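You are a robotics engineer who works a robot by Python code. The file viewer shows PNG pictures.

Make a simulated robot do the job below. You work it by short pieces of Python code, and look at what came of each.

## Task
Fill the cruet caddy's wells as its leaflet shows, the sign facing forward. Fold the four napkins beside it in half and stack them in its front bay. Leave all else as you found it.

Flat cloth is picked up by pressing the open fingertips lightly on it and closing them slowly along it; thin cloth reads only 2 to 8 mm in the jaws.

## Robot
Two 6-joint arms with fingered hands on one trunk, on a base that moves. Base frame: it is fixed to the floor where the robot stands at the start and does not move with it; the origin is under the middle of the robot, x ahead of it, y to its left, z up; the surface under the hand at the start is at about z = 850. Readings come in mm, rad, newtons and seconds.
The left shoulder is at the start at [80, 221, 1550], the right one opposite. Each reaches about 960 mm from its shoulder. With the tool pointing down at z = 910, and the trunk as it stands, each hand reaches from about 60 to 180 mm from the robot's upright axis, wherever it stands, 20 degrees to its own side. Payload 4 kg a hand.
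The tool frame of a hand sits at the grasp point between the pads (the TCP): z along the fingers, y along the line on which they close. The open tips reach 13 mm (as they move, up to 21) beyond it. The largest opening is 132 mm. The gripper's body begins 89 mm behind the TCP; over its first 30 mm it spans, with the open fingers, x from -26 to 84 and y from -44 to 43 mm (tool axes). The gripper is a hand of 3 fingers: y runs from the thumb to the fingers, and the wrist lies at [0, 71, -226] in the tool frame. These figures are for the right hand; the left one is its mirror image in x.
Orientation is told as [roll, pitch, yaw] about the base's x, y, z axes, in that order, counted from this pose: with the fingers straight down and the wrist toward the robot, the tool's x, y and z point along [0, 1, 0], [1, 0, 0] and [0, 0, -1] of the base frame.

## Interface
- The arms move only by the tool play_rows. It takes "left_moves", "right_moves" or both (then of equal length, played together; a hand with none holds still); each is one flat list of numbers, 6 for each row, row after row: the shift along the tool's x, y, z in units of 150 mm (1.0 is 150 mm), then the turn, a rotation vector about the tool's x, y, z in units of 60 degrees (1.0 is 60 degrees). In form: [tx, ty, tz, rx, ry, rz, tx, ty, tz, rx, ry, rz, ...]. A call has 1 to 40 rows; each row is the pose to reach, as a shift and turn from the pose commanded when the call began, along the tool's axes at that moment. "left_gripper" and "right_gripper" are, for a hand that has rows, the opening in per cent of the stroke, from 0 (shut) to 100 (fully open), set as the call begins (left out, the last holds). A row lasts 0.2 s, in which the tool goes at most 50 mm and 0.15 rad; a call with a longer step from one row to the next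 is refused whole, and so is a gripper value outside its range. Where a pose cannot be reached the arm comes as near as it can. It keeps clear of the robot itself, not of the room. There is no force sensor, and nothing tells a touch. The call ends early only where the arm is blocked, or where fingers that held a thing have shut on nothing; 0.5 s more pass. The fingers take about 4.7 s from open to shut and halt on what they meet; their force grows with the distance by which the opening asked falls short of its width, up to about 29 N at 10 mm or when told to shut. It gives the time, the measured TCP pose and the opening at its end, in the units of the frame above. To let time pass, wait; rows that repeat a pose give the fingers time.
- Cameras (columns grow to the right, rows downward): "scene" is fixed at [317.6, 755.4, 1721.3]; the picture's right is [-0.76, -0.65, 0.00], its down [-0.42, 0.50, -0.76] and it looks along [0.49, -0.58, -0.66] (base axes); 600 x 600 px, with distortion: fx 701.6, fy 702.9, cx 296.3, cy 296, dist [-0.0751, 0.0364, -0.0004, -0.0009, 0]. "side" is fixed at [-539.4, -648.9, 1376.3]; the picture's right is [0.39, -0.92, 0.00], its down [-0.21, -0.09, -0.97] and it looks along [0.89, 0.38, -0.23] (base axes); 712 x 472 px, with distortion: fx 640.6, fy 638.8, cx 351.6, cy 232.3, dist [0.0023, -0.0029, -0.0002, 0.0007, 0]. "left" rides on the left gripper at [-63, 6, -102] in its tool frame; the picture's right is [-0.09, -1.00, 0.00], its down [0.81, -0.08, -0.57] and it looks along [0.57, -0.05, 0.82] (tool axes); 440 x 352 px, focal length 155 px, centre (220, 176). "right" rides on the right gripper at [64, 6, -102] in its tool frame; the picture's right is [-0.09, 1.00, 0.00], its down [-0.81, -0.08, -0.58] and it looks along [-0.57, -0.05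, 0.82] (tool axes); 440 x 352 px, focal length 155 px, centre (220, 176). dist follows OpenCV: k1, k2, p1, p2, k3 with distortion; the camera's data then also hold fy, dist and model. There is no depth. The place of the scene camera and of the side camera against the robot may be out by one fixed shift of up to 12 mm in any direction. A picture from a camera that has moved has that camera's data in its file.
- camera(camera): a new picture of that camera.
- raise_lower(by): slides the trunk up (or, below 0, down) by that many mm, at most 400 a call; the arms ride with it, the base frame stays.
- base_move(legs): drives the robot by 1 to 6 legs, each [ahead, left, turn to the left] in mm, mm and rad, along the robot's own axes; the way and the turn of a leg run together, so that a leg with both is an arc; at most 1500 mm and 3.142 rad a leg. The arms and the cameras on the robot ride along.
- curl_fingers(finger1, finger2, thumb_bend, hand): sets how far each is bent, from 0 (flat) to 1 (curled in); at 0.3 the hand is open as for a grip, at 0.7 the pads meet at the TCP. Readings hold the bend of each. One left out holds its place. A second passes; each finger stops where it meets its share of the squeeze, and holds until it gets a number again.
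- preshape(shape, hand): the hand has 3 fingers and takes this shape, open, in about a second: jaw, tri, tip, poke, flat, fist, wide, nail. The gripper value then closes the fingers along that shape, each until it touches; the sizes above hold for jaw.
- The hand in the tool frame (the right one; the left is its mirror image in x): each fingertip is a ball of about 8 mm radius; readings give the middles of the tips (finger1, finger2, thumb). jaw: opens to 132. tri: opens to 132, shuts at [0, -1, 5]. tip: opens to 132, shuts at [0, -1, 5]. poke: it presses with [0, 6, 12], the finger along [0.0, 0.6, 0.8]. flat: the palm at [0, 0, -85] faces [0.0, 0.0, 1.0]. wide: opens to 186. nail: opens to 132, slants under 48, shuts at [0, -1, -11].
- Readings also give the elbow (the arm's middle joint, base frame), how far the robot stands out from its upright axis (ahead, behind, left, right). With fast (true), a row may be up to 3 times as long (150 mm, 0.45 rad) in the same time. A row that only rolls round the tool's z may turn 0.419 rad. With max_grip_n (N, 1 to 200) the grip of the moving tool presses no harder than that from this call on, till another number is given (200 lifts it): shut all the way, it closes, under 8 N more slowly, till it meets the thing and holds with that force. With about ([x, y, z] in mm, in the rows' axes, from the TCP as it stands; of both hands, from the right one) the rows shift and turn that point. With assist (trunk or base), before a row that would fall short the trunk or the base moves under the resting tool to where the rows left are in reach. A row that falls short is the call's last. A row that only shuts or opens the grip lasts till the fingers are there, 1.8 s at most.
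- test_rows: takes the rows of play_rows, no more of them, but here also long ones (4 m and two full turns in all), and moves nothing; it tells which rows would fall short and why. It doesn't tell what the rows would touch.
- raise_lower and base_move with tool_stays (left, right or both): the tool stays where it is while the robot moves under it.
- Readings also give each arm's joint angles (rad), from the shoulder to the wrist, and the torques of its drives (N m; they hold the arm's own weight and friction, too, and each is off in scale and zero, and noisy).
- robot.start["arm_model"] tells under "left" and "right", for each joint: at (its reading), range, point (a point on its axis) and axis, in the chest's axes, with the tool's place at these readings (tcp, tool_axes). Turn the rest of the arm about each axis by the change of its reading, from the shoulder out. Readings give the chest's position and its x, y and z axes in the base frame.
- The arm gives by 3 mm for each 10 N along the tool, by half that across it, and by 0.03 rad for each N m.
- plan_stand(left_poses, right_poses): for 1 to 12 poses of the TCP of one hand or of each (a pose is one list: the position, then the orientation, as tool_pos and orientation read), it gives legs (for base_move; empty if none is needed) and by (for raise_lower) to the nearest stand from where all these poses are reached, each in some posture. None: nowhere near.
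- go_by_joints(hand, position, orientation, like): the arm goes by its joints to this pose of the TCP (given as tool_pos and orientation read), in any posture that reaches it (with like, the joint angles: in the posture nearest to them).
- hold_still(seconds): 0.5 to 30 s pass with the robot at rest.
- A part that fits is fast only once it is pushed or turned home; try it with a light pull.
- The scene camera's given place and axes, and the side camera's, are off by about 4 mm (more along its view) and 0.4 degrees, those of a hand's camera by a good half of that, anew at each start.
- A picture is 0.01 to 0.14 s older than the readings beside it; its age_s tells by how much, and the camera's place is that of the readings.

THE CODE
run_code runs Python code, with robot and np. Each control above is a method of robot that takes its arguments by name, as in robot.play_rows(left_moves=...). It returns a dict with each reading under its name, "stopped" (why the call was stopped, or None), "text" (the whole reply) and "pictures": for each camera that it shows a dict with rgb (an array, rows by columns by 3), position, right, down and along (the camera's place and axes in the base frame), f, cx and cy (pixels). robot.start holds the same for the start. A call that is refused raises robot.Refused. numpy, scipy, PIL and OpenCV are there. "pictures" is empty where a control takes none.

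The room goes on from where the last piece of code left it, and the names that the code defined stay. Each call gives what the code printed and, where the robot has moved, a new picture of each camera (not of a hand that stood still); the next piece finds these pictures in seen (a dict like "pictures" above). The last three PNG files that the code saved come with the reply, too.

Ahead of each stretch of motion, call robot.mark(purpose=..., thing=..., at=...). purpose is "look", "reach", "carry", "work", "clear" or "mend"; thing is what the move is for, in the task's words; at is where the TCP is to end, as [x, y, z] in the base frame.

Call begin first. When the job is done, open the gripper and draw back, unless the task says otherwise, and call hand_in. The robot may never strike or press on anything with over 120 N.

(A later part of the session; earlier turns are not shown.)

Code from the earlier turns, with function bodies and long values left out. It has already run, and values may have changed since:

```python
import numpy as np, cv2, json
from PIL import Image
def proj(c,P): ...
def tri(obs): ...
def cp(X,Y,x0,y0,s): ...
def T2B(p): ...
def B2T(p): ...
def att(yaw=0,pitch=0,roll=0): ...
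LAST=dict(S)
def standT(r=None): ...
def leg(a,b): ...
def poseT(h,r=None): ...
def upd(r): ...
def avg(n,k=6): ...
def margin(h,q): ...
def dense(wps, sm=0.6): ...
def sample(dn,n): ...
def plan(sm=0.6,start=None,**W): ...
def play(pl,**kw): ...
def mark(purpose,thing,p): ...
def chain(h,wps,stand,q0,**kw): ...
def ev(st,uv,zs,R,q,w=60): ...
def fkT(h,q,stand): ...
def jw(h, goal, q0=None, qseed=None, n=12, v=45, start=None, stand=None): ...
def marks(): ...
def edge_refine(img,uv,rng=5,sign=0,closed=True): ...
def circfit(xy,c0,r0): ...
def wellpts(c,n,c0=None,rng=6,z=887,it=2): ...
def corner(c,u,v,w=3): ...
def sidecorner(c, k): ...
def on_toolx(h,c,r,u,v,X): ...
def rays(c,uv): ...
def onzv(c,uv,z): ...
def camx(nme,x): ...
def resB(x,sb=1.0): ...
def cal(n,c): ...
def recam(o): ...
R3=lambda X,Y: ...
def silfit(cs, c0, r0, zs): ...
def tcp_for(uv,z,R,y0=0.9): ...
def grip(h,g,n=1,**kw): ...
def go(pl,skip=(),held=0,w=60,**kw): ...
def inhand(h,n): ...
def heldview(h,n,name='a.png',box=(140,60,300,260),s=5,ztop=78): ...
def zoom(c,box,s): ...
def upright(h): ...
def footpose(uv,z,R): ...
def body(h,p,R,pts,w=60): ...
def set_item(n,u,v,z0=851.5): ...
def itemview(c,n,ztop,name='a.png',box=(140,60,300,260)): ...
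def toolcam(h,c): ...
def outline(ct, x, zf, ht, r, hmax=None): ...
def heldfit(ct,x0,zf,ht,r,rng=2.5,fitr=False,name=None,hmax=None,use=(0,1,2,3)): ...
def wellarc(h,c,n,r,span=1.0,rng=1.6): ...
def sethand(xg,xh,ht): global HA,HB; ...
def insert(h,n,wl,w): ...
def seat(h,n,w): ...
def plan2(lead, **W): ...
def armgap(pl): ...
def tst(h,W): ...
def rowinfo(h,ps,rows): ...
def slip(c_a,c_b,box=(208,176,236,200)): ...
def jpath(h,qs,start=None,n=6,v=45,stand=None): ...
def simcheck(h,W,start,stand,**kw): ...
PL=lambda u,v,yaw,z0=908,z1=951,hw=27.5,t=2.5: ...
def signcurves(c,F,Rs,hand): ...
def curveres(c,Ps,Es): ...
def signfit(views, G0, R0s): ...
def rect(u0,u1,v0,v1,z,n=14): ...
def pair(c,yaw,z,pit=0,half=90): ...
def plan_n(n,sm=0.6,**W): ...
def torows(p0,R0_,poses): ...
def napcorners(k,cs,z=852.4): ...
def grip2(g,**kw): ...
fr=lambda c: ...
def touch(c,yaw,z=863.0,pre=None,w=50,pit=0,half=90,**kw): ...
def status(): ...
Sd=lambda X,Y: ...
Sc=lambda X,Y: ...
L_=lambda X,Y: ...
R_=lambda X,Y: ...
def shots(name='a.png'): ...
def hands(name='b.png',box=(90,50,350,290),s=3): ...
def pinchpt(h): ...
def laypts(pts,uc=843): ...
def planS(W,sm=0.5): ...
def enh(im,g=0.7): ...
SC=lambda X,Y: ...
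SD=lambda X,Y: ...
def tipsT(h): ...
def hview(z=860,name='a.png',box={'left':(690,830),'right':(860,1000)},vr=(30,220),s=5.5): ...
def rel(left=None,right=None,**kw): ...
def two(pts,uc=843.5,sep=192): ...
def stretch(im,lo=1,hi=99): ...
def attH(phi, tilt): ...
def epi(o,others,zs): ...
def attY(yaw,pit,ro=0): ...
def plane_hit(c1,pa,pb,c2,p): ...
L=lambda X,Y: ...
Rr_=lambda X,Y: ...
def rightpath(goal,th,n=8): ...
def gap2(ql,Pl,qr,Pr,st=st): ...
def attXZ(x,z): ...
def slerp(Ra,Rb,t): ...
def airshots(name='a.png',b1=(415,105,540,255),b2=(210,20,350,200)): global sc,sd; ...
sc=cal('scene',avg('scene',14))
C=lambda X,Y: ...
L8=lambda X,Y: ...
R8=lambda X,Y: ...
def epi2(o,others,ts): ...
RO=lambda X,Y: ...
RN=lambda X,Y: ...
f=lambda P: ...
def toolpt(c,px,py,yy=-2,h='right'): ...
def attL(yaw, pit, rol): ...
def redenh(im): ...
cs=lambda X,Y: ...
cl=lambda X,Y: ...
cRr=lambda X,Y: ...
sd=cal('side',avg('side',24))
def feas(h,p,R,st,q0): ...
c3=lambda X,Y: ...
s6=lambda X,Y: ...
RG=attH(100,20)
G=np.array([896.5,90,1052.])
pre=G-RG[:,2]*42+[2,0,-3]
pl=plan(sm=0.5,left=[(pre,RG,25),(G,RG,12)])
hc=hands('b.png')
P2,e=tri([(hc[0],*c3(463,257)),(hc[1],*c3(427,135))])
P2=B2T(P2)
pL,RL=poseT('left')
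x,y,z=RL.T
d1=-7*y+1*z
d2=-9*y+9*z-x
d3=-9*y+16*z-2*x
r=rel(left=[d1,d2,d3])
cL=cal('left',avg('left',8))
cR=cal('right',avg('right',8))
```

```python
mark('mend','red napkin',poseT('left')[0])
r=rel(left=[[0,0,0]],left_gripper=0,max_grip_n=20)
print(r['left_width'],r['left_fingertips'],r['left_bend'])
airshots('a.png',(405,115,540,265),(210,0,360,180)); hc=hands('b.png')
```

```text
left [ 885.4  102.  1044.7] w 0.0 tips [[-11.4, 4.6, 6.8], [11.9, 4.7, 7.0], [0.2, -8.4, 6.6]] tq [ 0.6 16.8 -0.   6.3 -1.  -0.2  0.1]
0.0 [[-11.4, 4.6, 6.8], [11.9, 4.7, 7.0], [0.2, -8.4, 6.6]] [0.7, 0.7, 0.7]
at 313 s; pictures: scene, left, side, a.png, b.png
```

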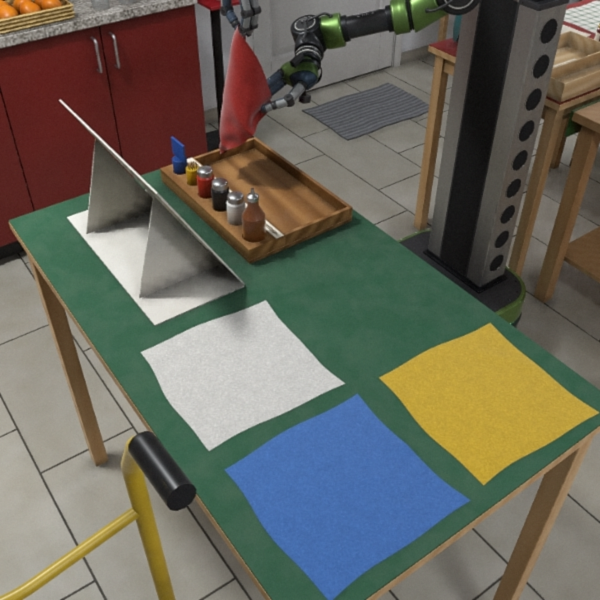

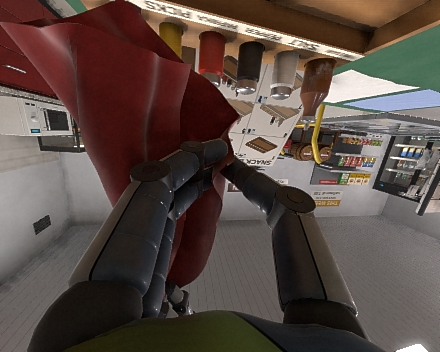

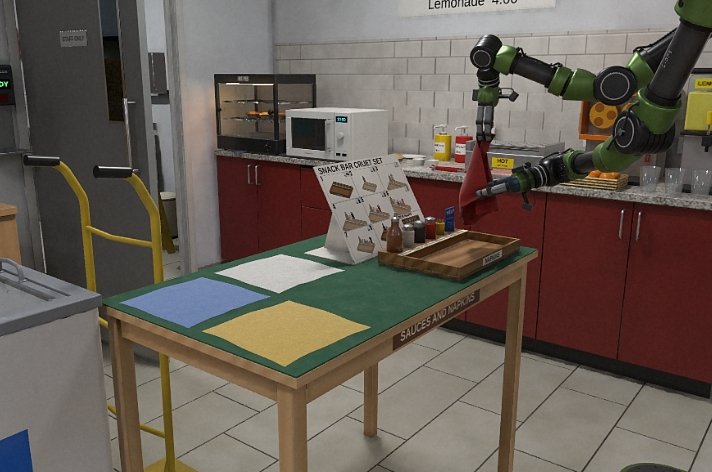

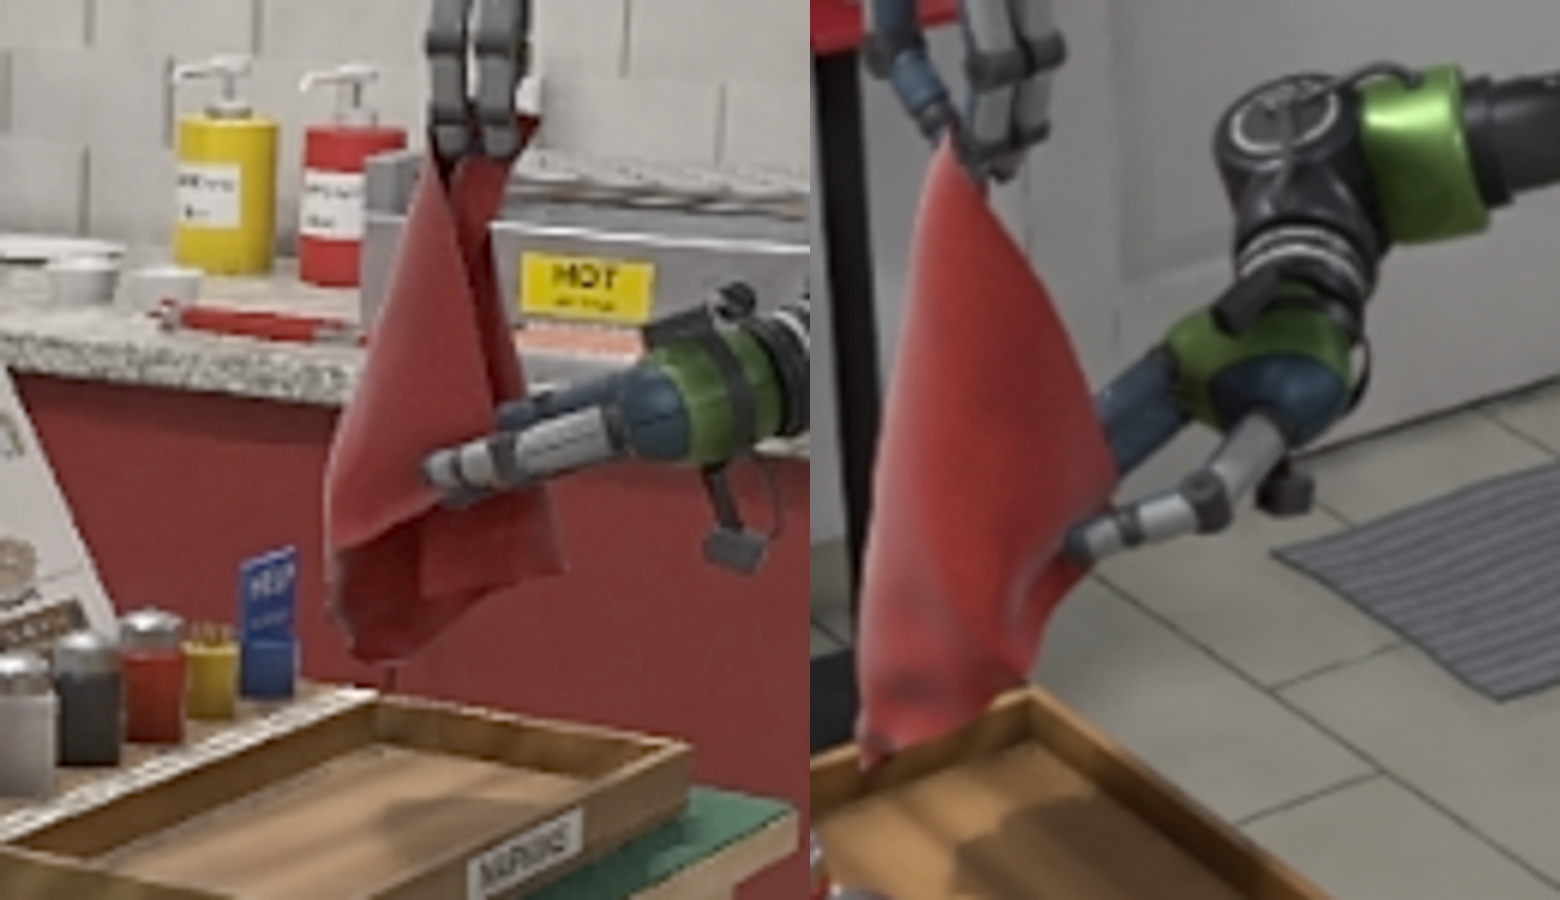

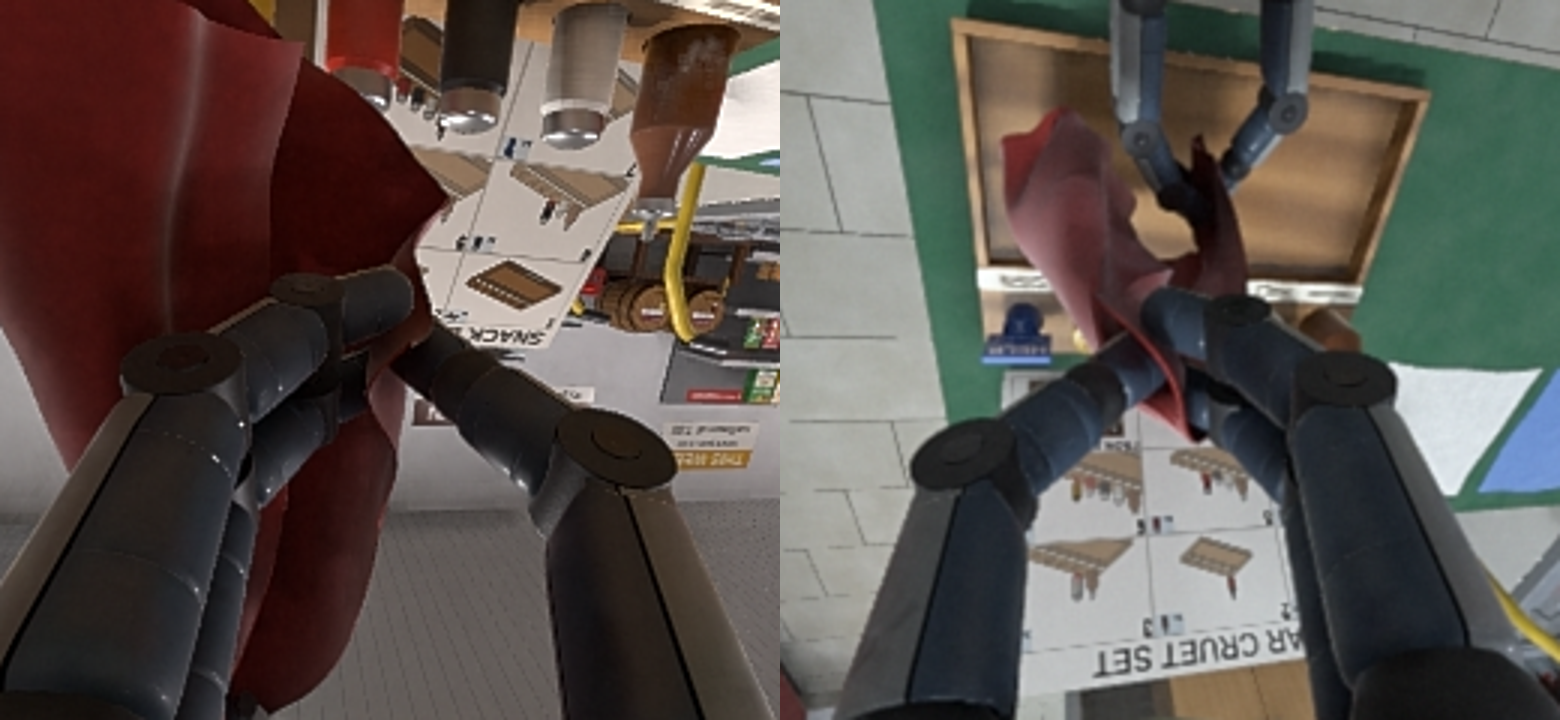

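```python
pL,RL=poseT('left'); pR,RR=poseT('right'); Rt=att(180,5)
ts=[0.33,0.66,1]
WL=[(p,slerp(RL,Rt,t),30) for p,t in zip([(838,98,1068),(790,100,1112),(755,102,1150)],ts)]
WR=[(p,slerp(RR,Rt,t),30) for p,t in zip([(938,116,1186),(945,108,1168),(947,102,1150)],ts)]
dn={h:dense([(*poseT(h),0)]+[(np.array(w[0],float),w[1],w[2]) for w in ws],0.8) for h,ws in (('left',WL),('right',WR))}
pl={h:sample(d,21) for h,d in dn.items()}
print([d[0][-1] for d in dn.values()],armgap(pl),[round(np.linalg.norm(a[0]-b[0])) for a,b in zip(pl['left'],pl['right'])])
mark('mend','red napkin',(755,102,1150))
r=go(pl,w=10)
print(r['stopped'],poseT('left')[0],poseT('right')[0],r['right_fingertips'],r['left_fingertips'])
airshots('a.png',(405,115,540,265),(210,0,360,180)); hc=hands('b.png')
```

```text
[np.float64(17.000000000000014), np.float64(12.460000000000012)] 64 [160, 159, 157, 156, 155, 154, 155, 154, 154, 154, 156, 159, 162, 166, 170, 174, 178, 183, 188, 191, 192]
left {'err': 0.04, 'margin': 0.03, 'leaf': 283.73, 'items': 160.38, 'jump': 0.21} paprika q [-0.17  0.37  0.    1.67 -0.13 -1.28 -2.97] elbow [ 697. -304. 1245.]
right {'err': 0.03, 'margin': 0.06, 'leaf': 324.49, 'items': 228.73, 'jump': 0.07} sign q [-0.33  0.43  0.    1.58 -0.23 -1.26 -2.84] elbow [1048. -297. 1255.]
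left 21 rows; at [ 754.9  102.6 1149.9] err [-0.1  0.6 -0.1] rot [-0.3   0.29 -0.28] w 0.0
right 21 rows; at [ 946.5  102.9 1149.5] err [-0.5  0.9 -0.5] rot [-0.02  0.   -0.24] w 0.0
None [ 754.87  102.59 1149.9 ] [ 946.5   102.89 1149.5 ] [[11.7, 0.5, 4.1], [-12.4, 1.3, 6.8], [0.6, -5.8, 4.0]] [[-12.0, 1.8, 5.9], [12.4, 3.4, 5.3], [-0.2, -6.8, 4.8]]
at 319 s; pictures: scene, right, left, side, a.png, b.png
```

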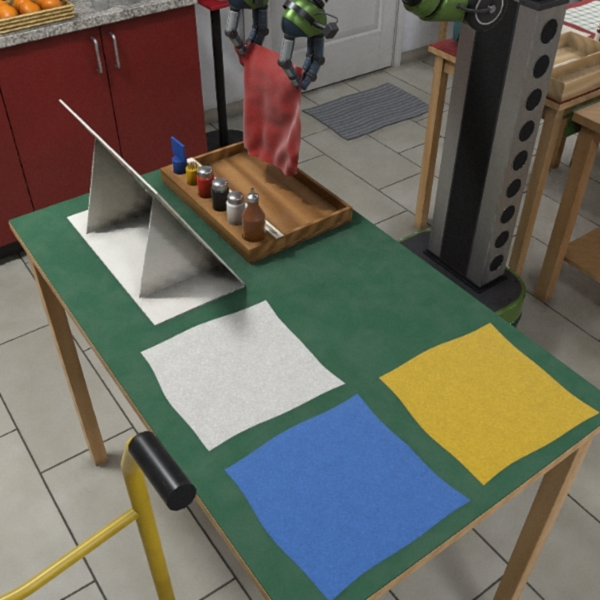

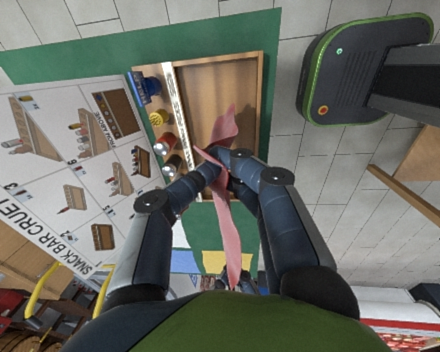

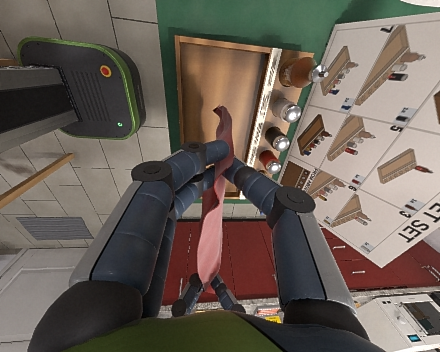

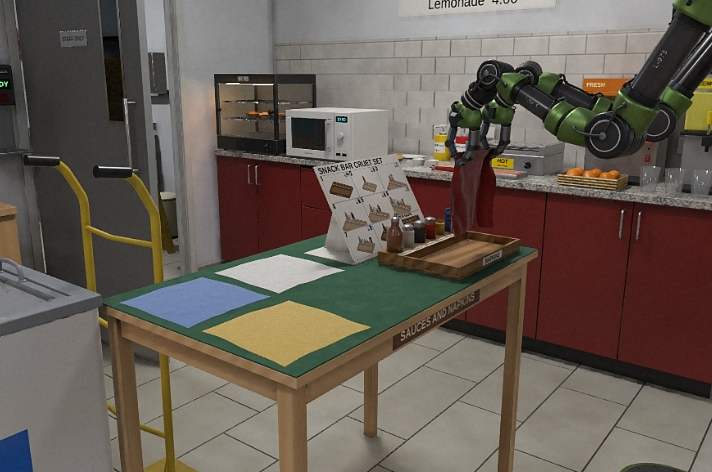

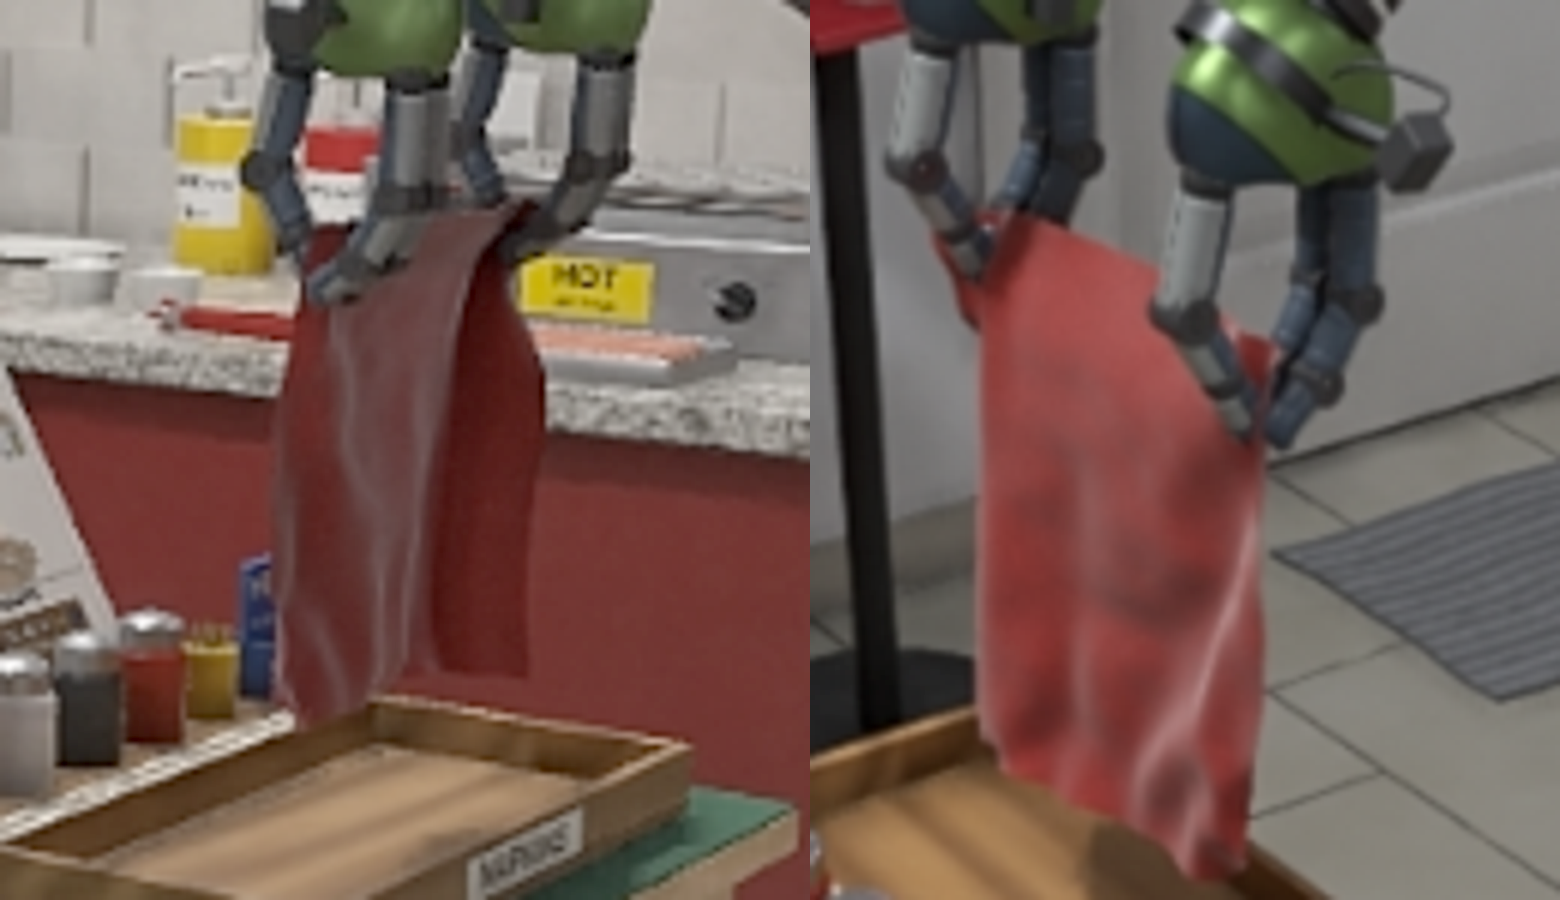

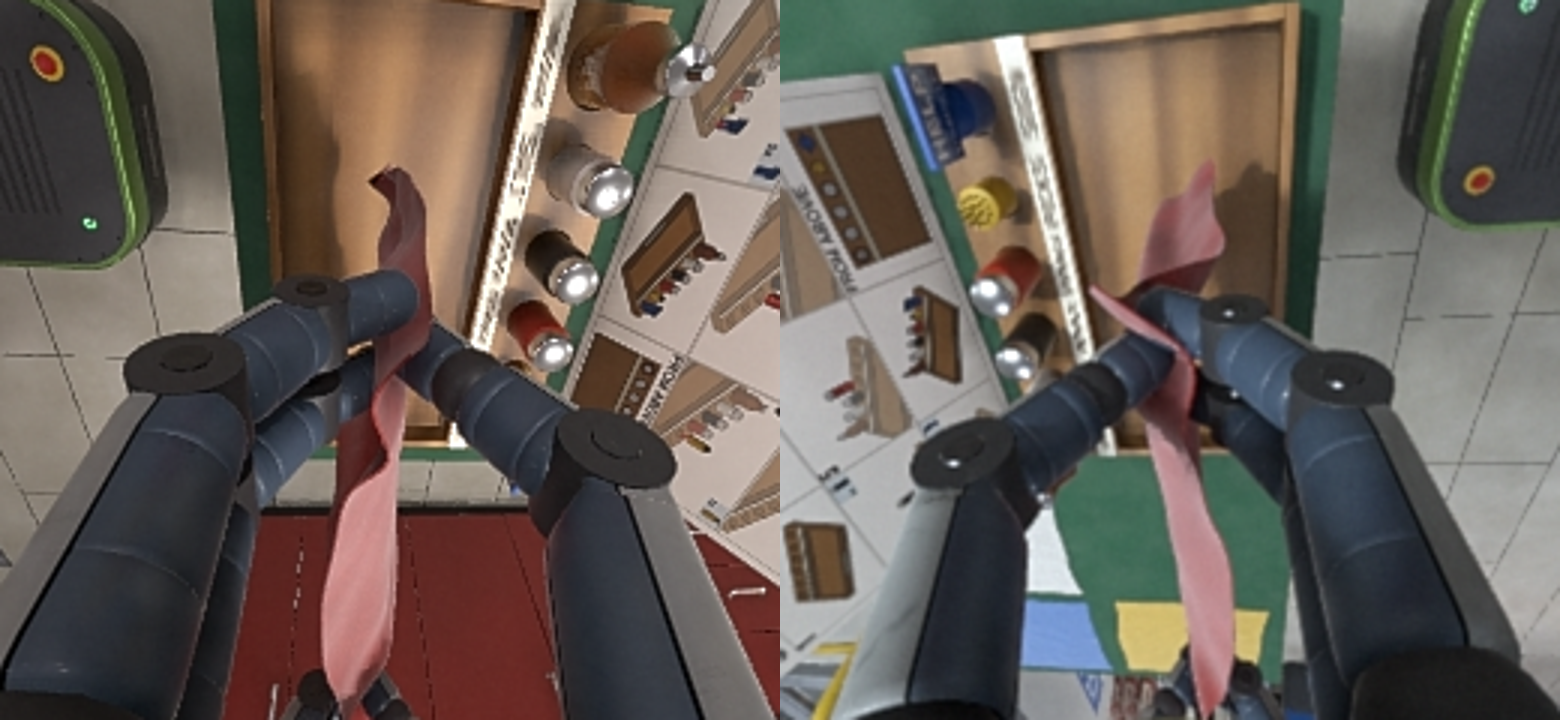

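```python
Q,e=tri([(hc[0],*c3(392,168)),(sd,*s6(295,728)),(sc,*cp(1205-810,880,210,0,5))]); print('Q',B2T(Q).round(1),e)
S,e=tri([(hc[1],*c3(1212-780,162)),(sd,*s6(528,678))]); print('S',B2T(S).round(1),e)
pts=[(80,1110,0),(95,1080,-8),(140,1030,-8),(178,990,0),(140,958,12),(105,920,20),(88,896,20)]
st=standT()
for bv,tz in [(-380,1579),(-342,1579),(-380,1520),(-342,1480)]:
    s=(843,bv,st[2],tz); out=[]
    for h,sg in (('left',-1),('right',1)):
        q=np.array(LAST[h+'_joint angles']); row=[]
        for v,z,pit in [(102,1150,5)]+pts:
            q,e=feas(h,(843+sg*100,v,z),att(180,pit),s,q); row.append('%.2f/%.2f%s'%(q[3],margin(h,q),'*' if e>1 else ''))
        print(bv,tz,h,' '.join(row))
```

```text
Q [757.7 119.5 939. ] [6.8, 5.6, 6.2]
S [955.7  92.3 928.8] [0.5, 0.5]
-380 1579 left 2.21/0.17 2.15/0.19 1.98/0.16 1.74/0.15 1.60/0.20 1.67/0.41 1.62/0.82 1.56/0.90
-380 1579 right 2.19/0.17 2.14/0.19 1.97/0.16 1.72/0.16 1.58/0.20 1.66/0.41 1.61/0.82 1.55/0.92
-342 1579 left 2.30/0.20 2.25/0.23 2.08/0.19 1.85/0.18 1.71/0.23 1.76/0.47 1.69/0.84 1.63/0.82
-342 1579 right 2.29/0.20 2.23/0.23 2.07/0.19 1.83/0.18 1.69/0.23 1.75/0.47 1.68/0.85 1.62/0.84
-380 1520 left 2.30/0.12 2.26/0.15 2.09/0.13 1.87/0.13 1.75/0.16 1.85/0.32 1.82/0.62 1.78/0.74
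-380 1520 right 2.28/0.12 2.24/0.15 2.08/0.13 1.85/0.13 1.73/0.16 1.83/0.32 1.81/0.62 1.76/0.73
-342 1480 left 2.45/0.10 2.42/0.14 2.26/0.13 2.06/0.13 1.95/0.16 2.04/0.32 2.01/0.55 1.97/0.60
-342 1480 right 2.44/0.10 2.40/0.14 2.24/0.13 2.04/0.13 1.93/0.16 2.03/0.32 2.00/0.56 1.96/0.61
at 319 s; pictures: none, as the robot has not moved
```

```python
mark('carry','red napkin',(743,172,992))
r=upd(robot.base_move(legs=[leg(standT()[:3],(843,-378,90))],tool_stays='both'))
print(r['stopped'],standT(),poseT('left')[0],poseT('right')[0])
W=two([(72,1108,0,14),(72,1092,-4,8),(80,1078,-8,10),(105,1055,-10,16),(140,1022,-8,16),(170,994,-3,14)],843.5,198)
r=go(planS(W),w=5)
print(r['stopped'],r['right_fingertips'],r['left_fingertips'])
airshots('a.png',(400,150,535,290),(190,60,350,230)); hc=hands('b.png',(90,20,350,260))
```

```text
None (np.float64(841.779536974539), np.float64(-379.3269053612341), np.float64(89.8958373982425), 1579.1) [ 755.35  104.36 1150.3 ] [ 946.93  103.62 1149.7 ]
left {'err': 0.04, 'margin': 0.17, 'leaf': 184.05, 'items': 66.36, 'jump': 0.07} vinegar q [-0.29  0.12  0.    1.6  -0.2  -1.1  -2.81] elbow [ 645. -218. 1212.]
right {'err': 0.04, 'margin': 0.16, 'leaf': 184.05, 'items': 71.17, 'jump': 0.07} sign q [-0.29  0.12  0.    1.59 -0.19 -1.1  -2.82] elbow [1040. -219. 1212.]
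left 17 rows; at [744.8 170.1 993.6] err [ 0.3  0.1 -0.4] rot [-0.09  0.11 -0.13] w 0.0
right 17 rows; at [942.8 170.1 993.6] err [ 0.3  0.1 -0.4] rot [-0.09  0.17  0.09] w 0.0
None [[11.6, 1.3, 5.3], [-12.4, 1.3, 6.8], [0.6, -5.8, 4.0]] [[-12.0, 1.8, 5.9], [12.4, 3.4, 5.3], [-0.2, -6.8, 4.8]]
Traceback (most recent call last):
  File "code182", line 7, in <module>
    airshots('a.png',(400,150,535,290),(190,60,350,230)); hc=hands('b.png',(90,20,350,260))
    ~~~~~~~~^^^^^^^^^^^^^^^^^^^^^^^^^^^^^^^^^^^^^^^^^^^^
  File "code143", line 8, in airshots
    sd=cal('side',avg('side',8)); sc=cal('scene',avg('scene',8)); Image.fromarray(np.hstack([enh(zoom(sd,b1,6),0.7),enh(zoom(sc,b2,5),0.9)])).save(name)
                                                                                  ~~~~~~~~~^^^^^^^^^^^^^^^^^^^^^^^^^^^^^^^^^^^^^^^^^^^^^^^^^
ValueError: all the input array dimensions except for the concatenation axis must match exactly, but along dimension 0, the array at index 0 has size 840 and the array at index 1 has size 850
at 335 s; pictures: scene, right, left, side
```

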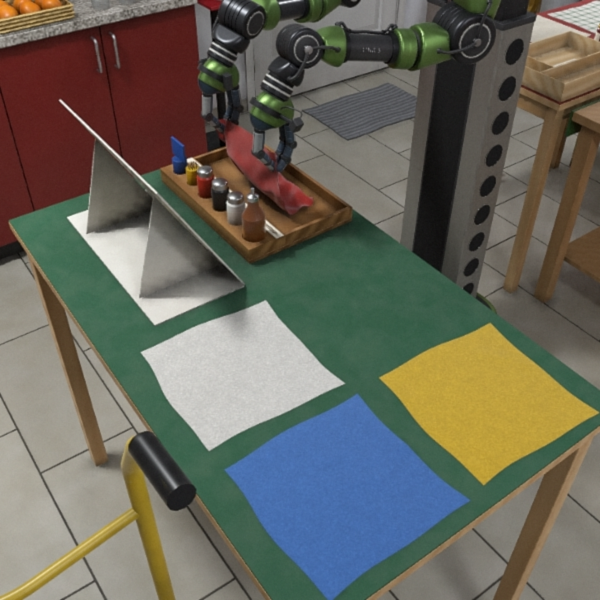

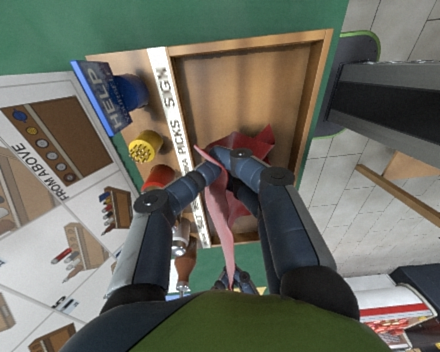

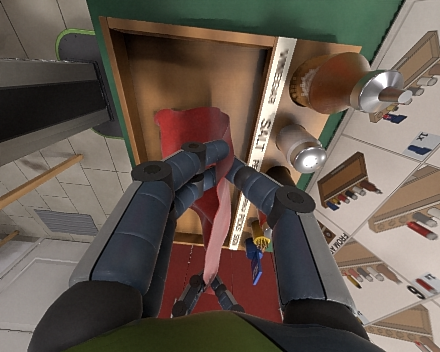

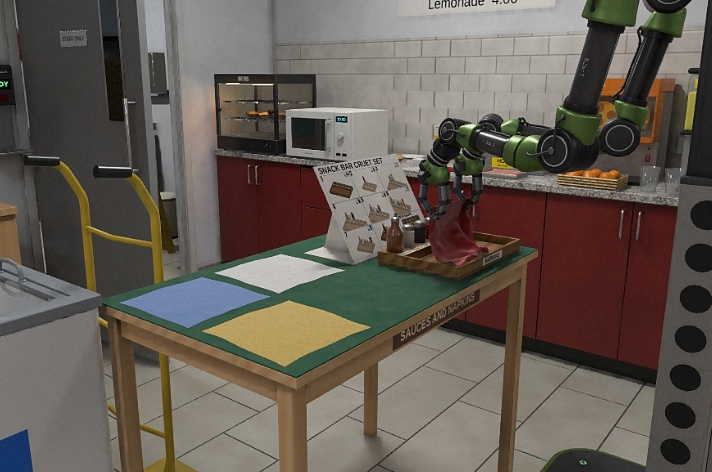

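```python
def bayshots(name='a.png'):
    global sd,sc
    sd=cal('side',avg('side',8)); sc=cal('scene',avg('scene',8))
    Image.fromarray(np.hstack([enh(zoom(sd,(405,180,515,290),7),0.7),enh(zoom(sc,(205,120,335,230),7),0.9)])).save(name)
bayshots()
hc=hview(866,'b.png',{'left':(690,850),'right':(850,1010)},(30,220),4.8)
```

```text
left [[732.8, 168.0, 987.8], [757.2, 166.4, 988.5], [744.6, 176.6, 988.4]]
right [[954.4, 168.5, 988.3], [930.4, 168.4, 986.9], [943.4, 175.7, 989.3]]
at 335 s; pictures: a.png, b.png
```

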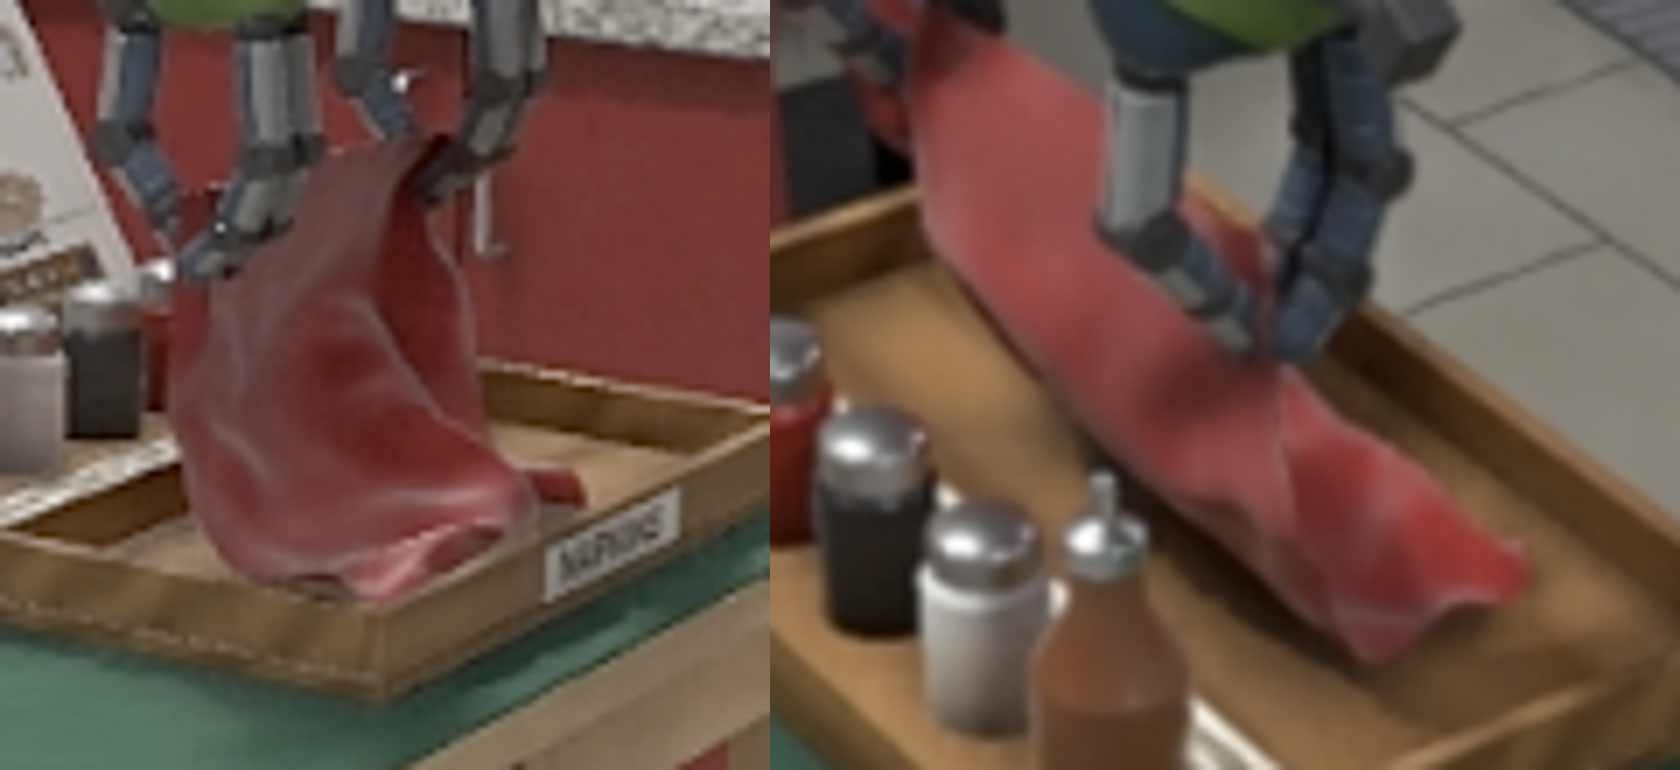

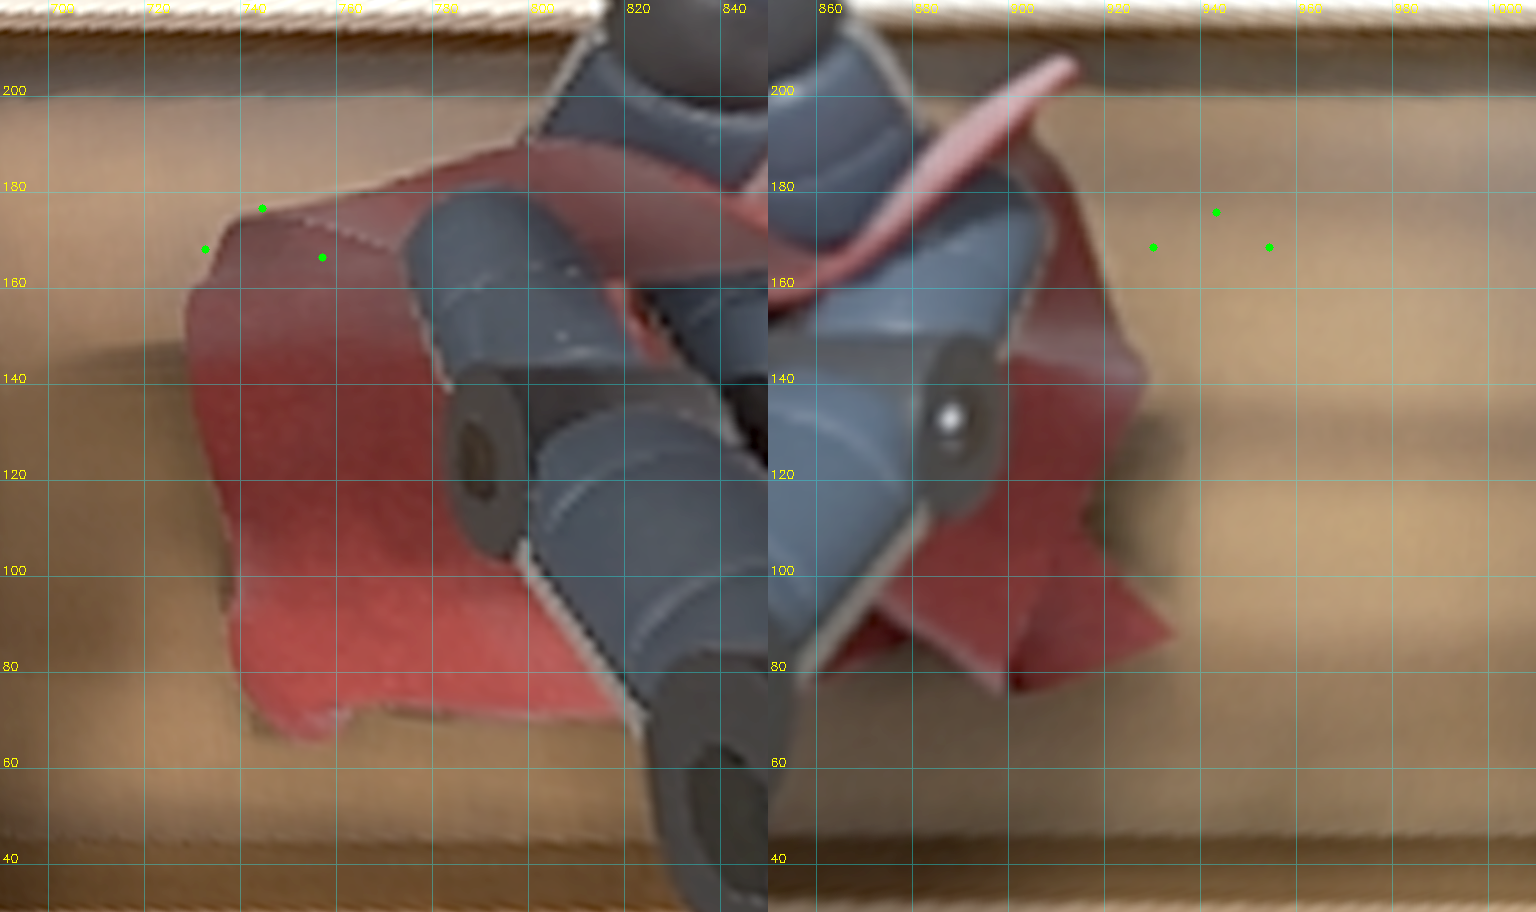

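```python
cL=cal('left',avg('left',10)); cR=cal('right',avg('right',10))
Image.fromarray(np.hstack([redenh(zoom(cL,(140,95,245,245),7)),redenh(zoom(cR,(190,105,295,255),7))])).save('a.png')
sd=cal('side',avg('side',16)); sc=cal('scene',avg('scene',16))
Image.fromarray(np.hstack([enh(zoom(sd,(420,200,500,275),10),0.6),enh(zoom(sc,(245,150,325,225),10),0.9)])).save('b.png')
```

```text
at 335 s; pictures: a.png, b.png
```

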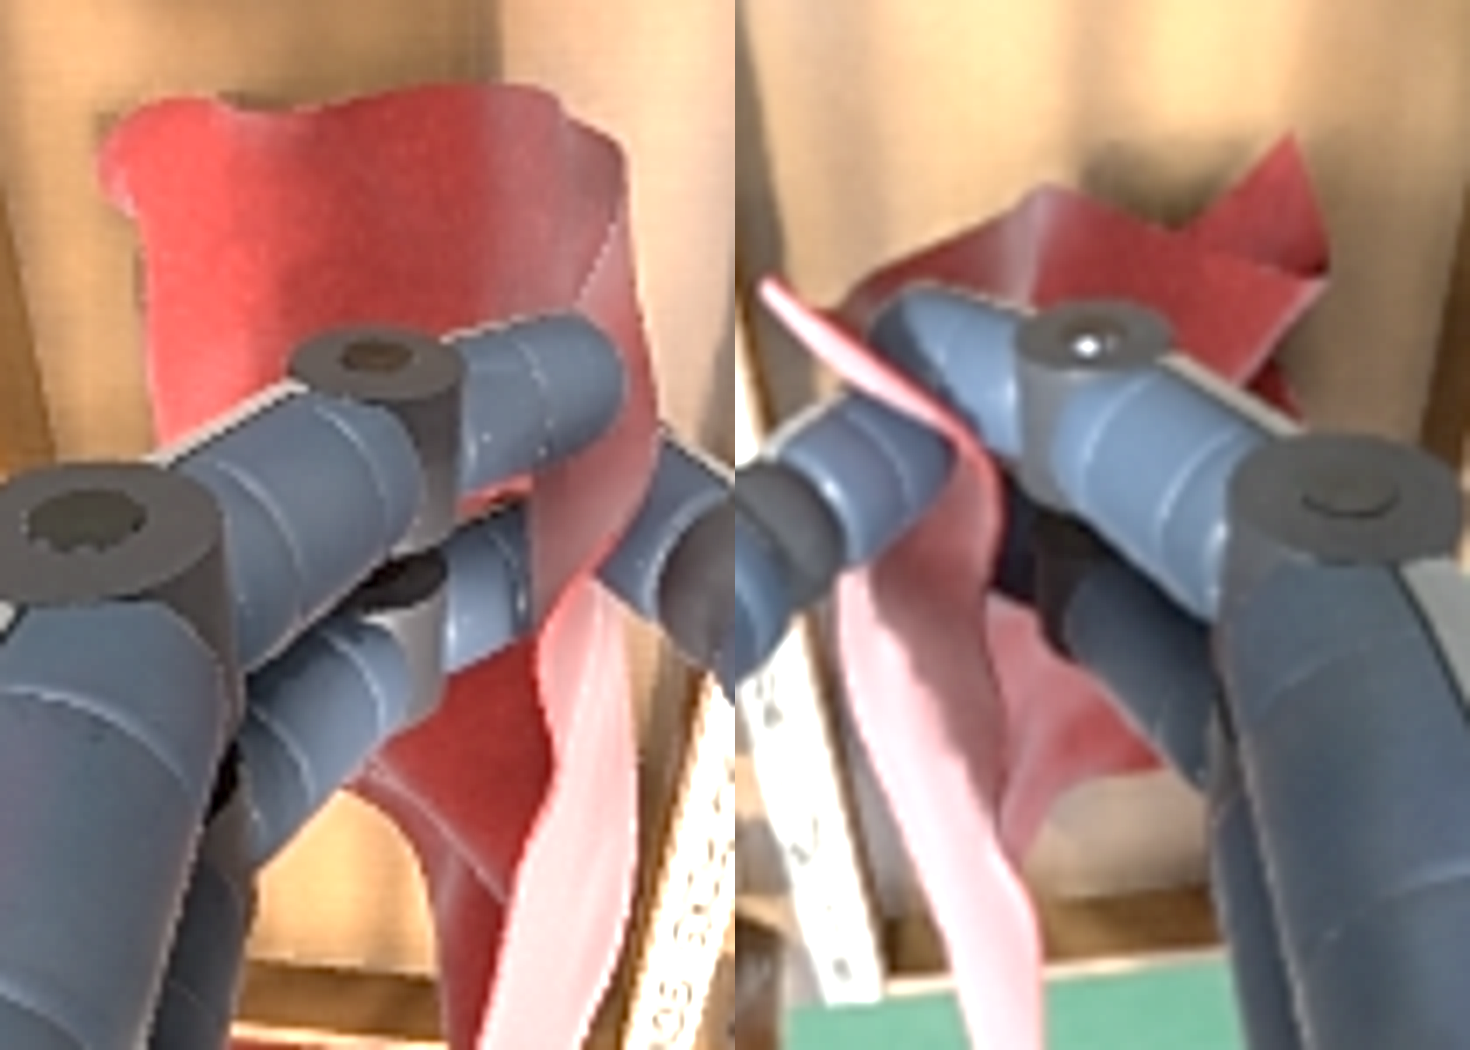

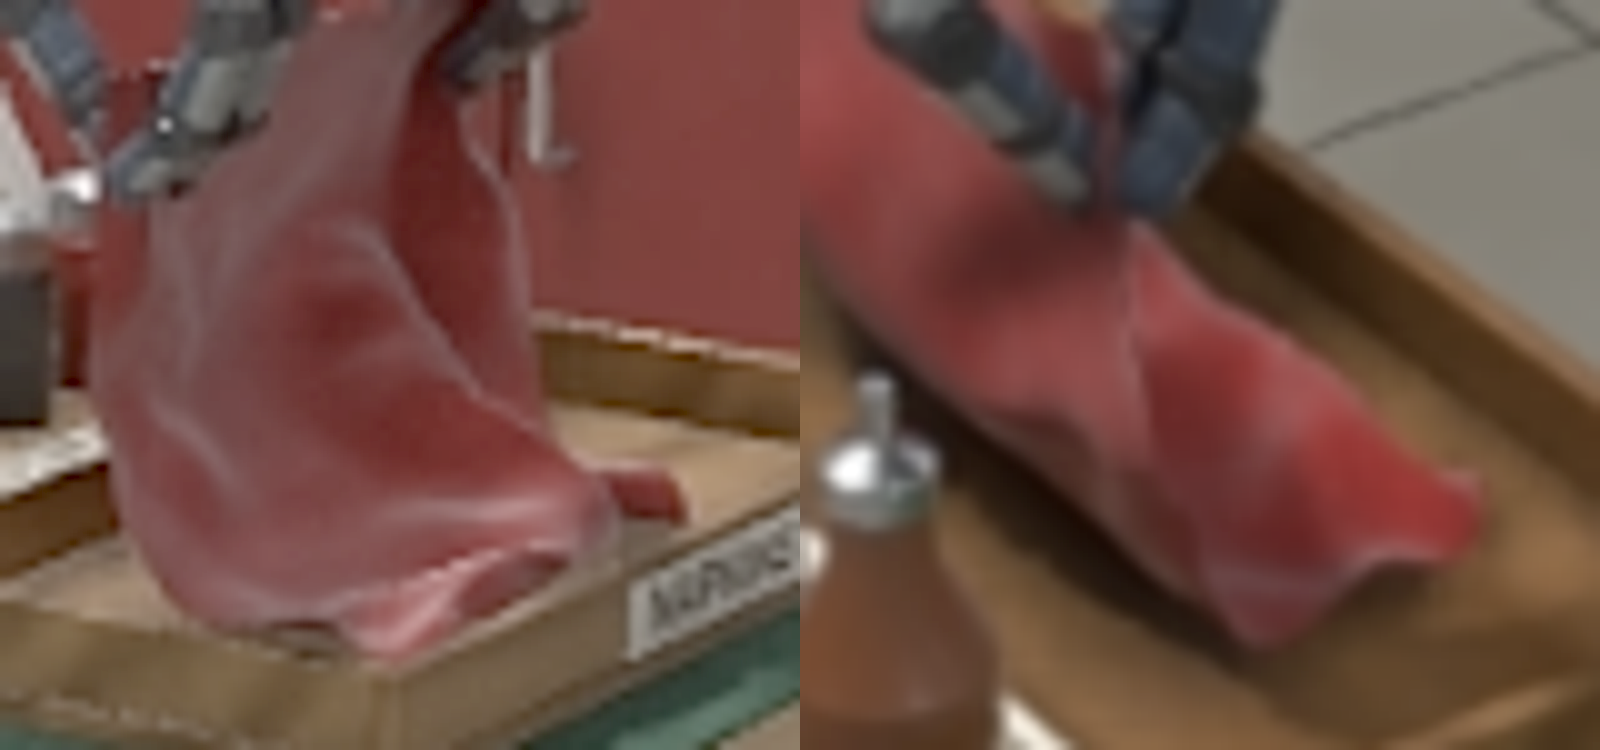

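```python
mark('work','red napkin',(741,148,958))
W={}
for h,s in (('left',-1),('right',1)):
    W[h]=[(np.array([843.5+s*101,172,978.]),att(180,2,s*4),8),(np.array([843.5+s*102,150,958.]),att(180,10,s*6),10)]
r=go(planS(W),w=5)
print(r['stopped'],r['right_fingertips'],r['left_fingertips'],r['left_joint torques'],r['right_joint torques'])
bayshots()
hc=hview(866,'b.png',{'left':(690,850),'right':(850,1010)},(30,220),4.8)
```

```text
left {'err': 0.0, 'margin': 0.19, 'leaf': 179.33, 'items': 58.49, 'jump': 0.06} salt q [-0.4  -0.04  0.    1.61 -0.51 -0.83 -2.59] elbow [ 630. -274. 1203.]
right {'err': 0.0, 'margin': 0.18, 'leaf': 179.28, 'items': 64.17, 'jump': 0.06} picks q [-0.39 -0.04  0.    1.61 -0.5  -0.82 -2.6 ] elbow [1054. -275. 1203.]
left 8 rows; at [742.2 149.5 958.6] err [ 0.7 -0.5  0.6] rot [ 0.13 -0.42 -0.06] w 0.0
right 8 rows; at [944.2 150.2 958.4] err [-1.3  0.2  0.4] rot [ 0.14 -0.09  0.12] w 0.0
None [[11.6, 1.3, 5.3], [-12.4, 1.3, 6.8], [0.6, -5.8, 4.0]] [[-12.0, 1.8, 5.9], [12.4, 3.4, 5.3], [-0.2, -6.8, 4.8]] [2.29, 7.83, -0.16, 6.96, -1.33, 0.08, -0.43] [0.41, 8.58, -1.54, 7.68, -1.17, 0.14, -0.37]
left [[729.7, 148.8, 953.7], [754.0, 147.1, 951.6], [741.7, 157.1, 955.1]]
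right [[956.3, 149.9, 954.2], [932.6, 150.1, 950.2], [945.1, 156.6, 955.6]]
at 339 s; pictures: scene, right, left, side, a.png, b.png
```

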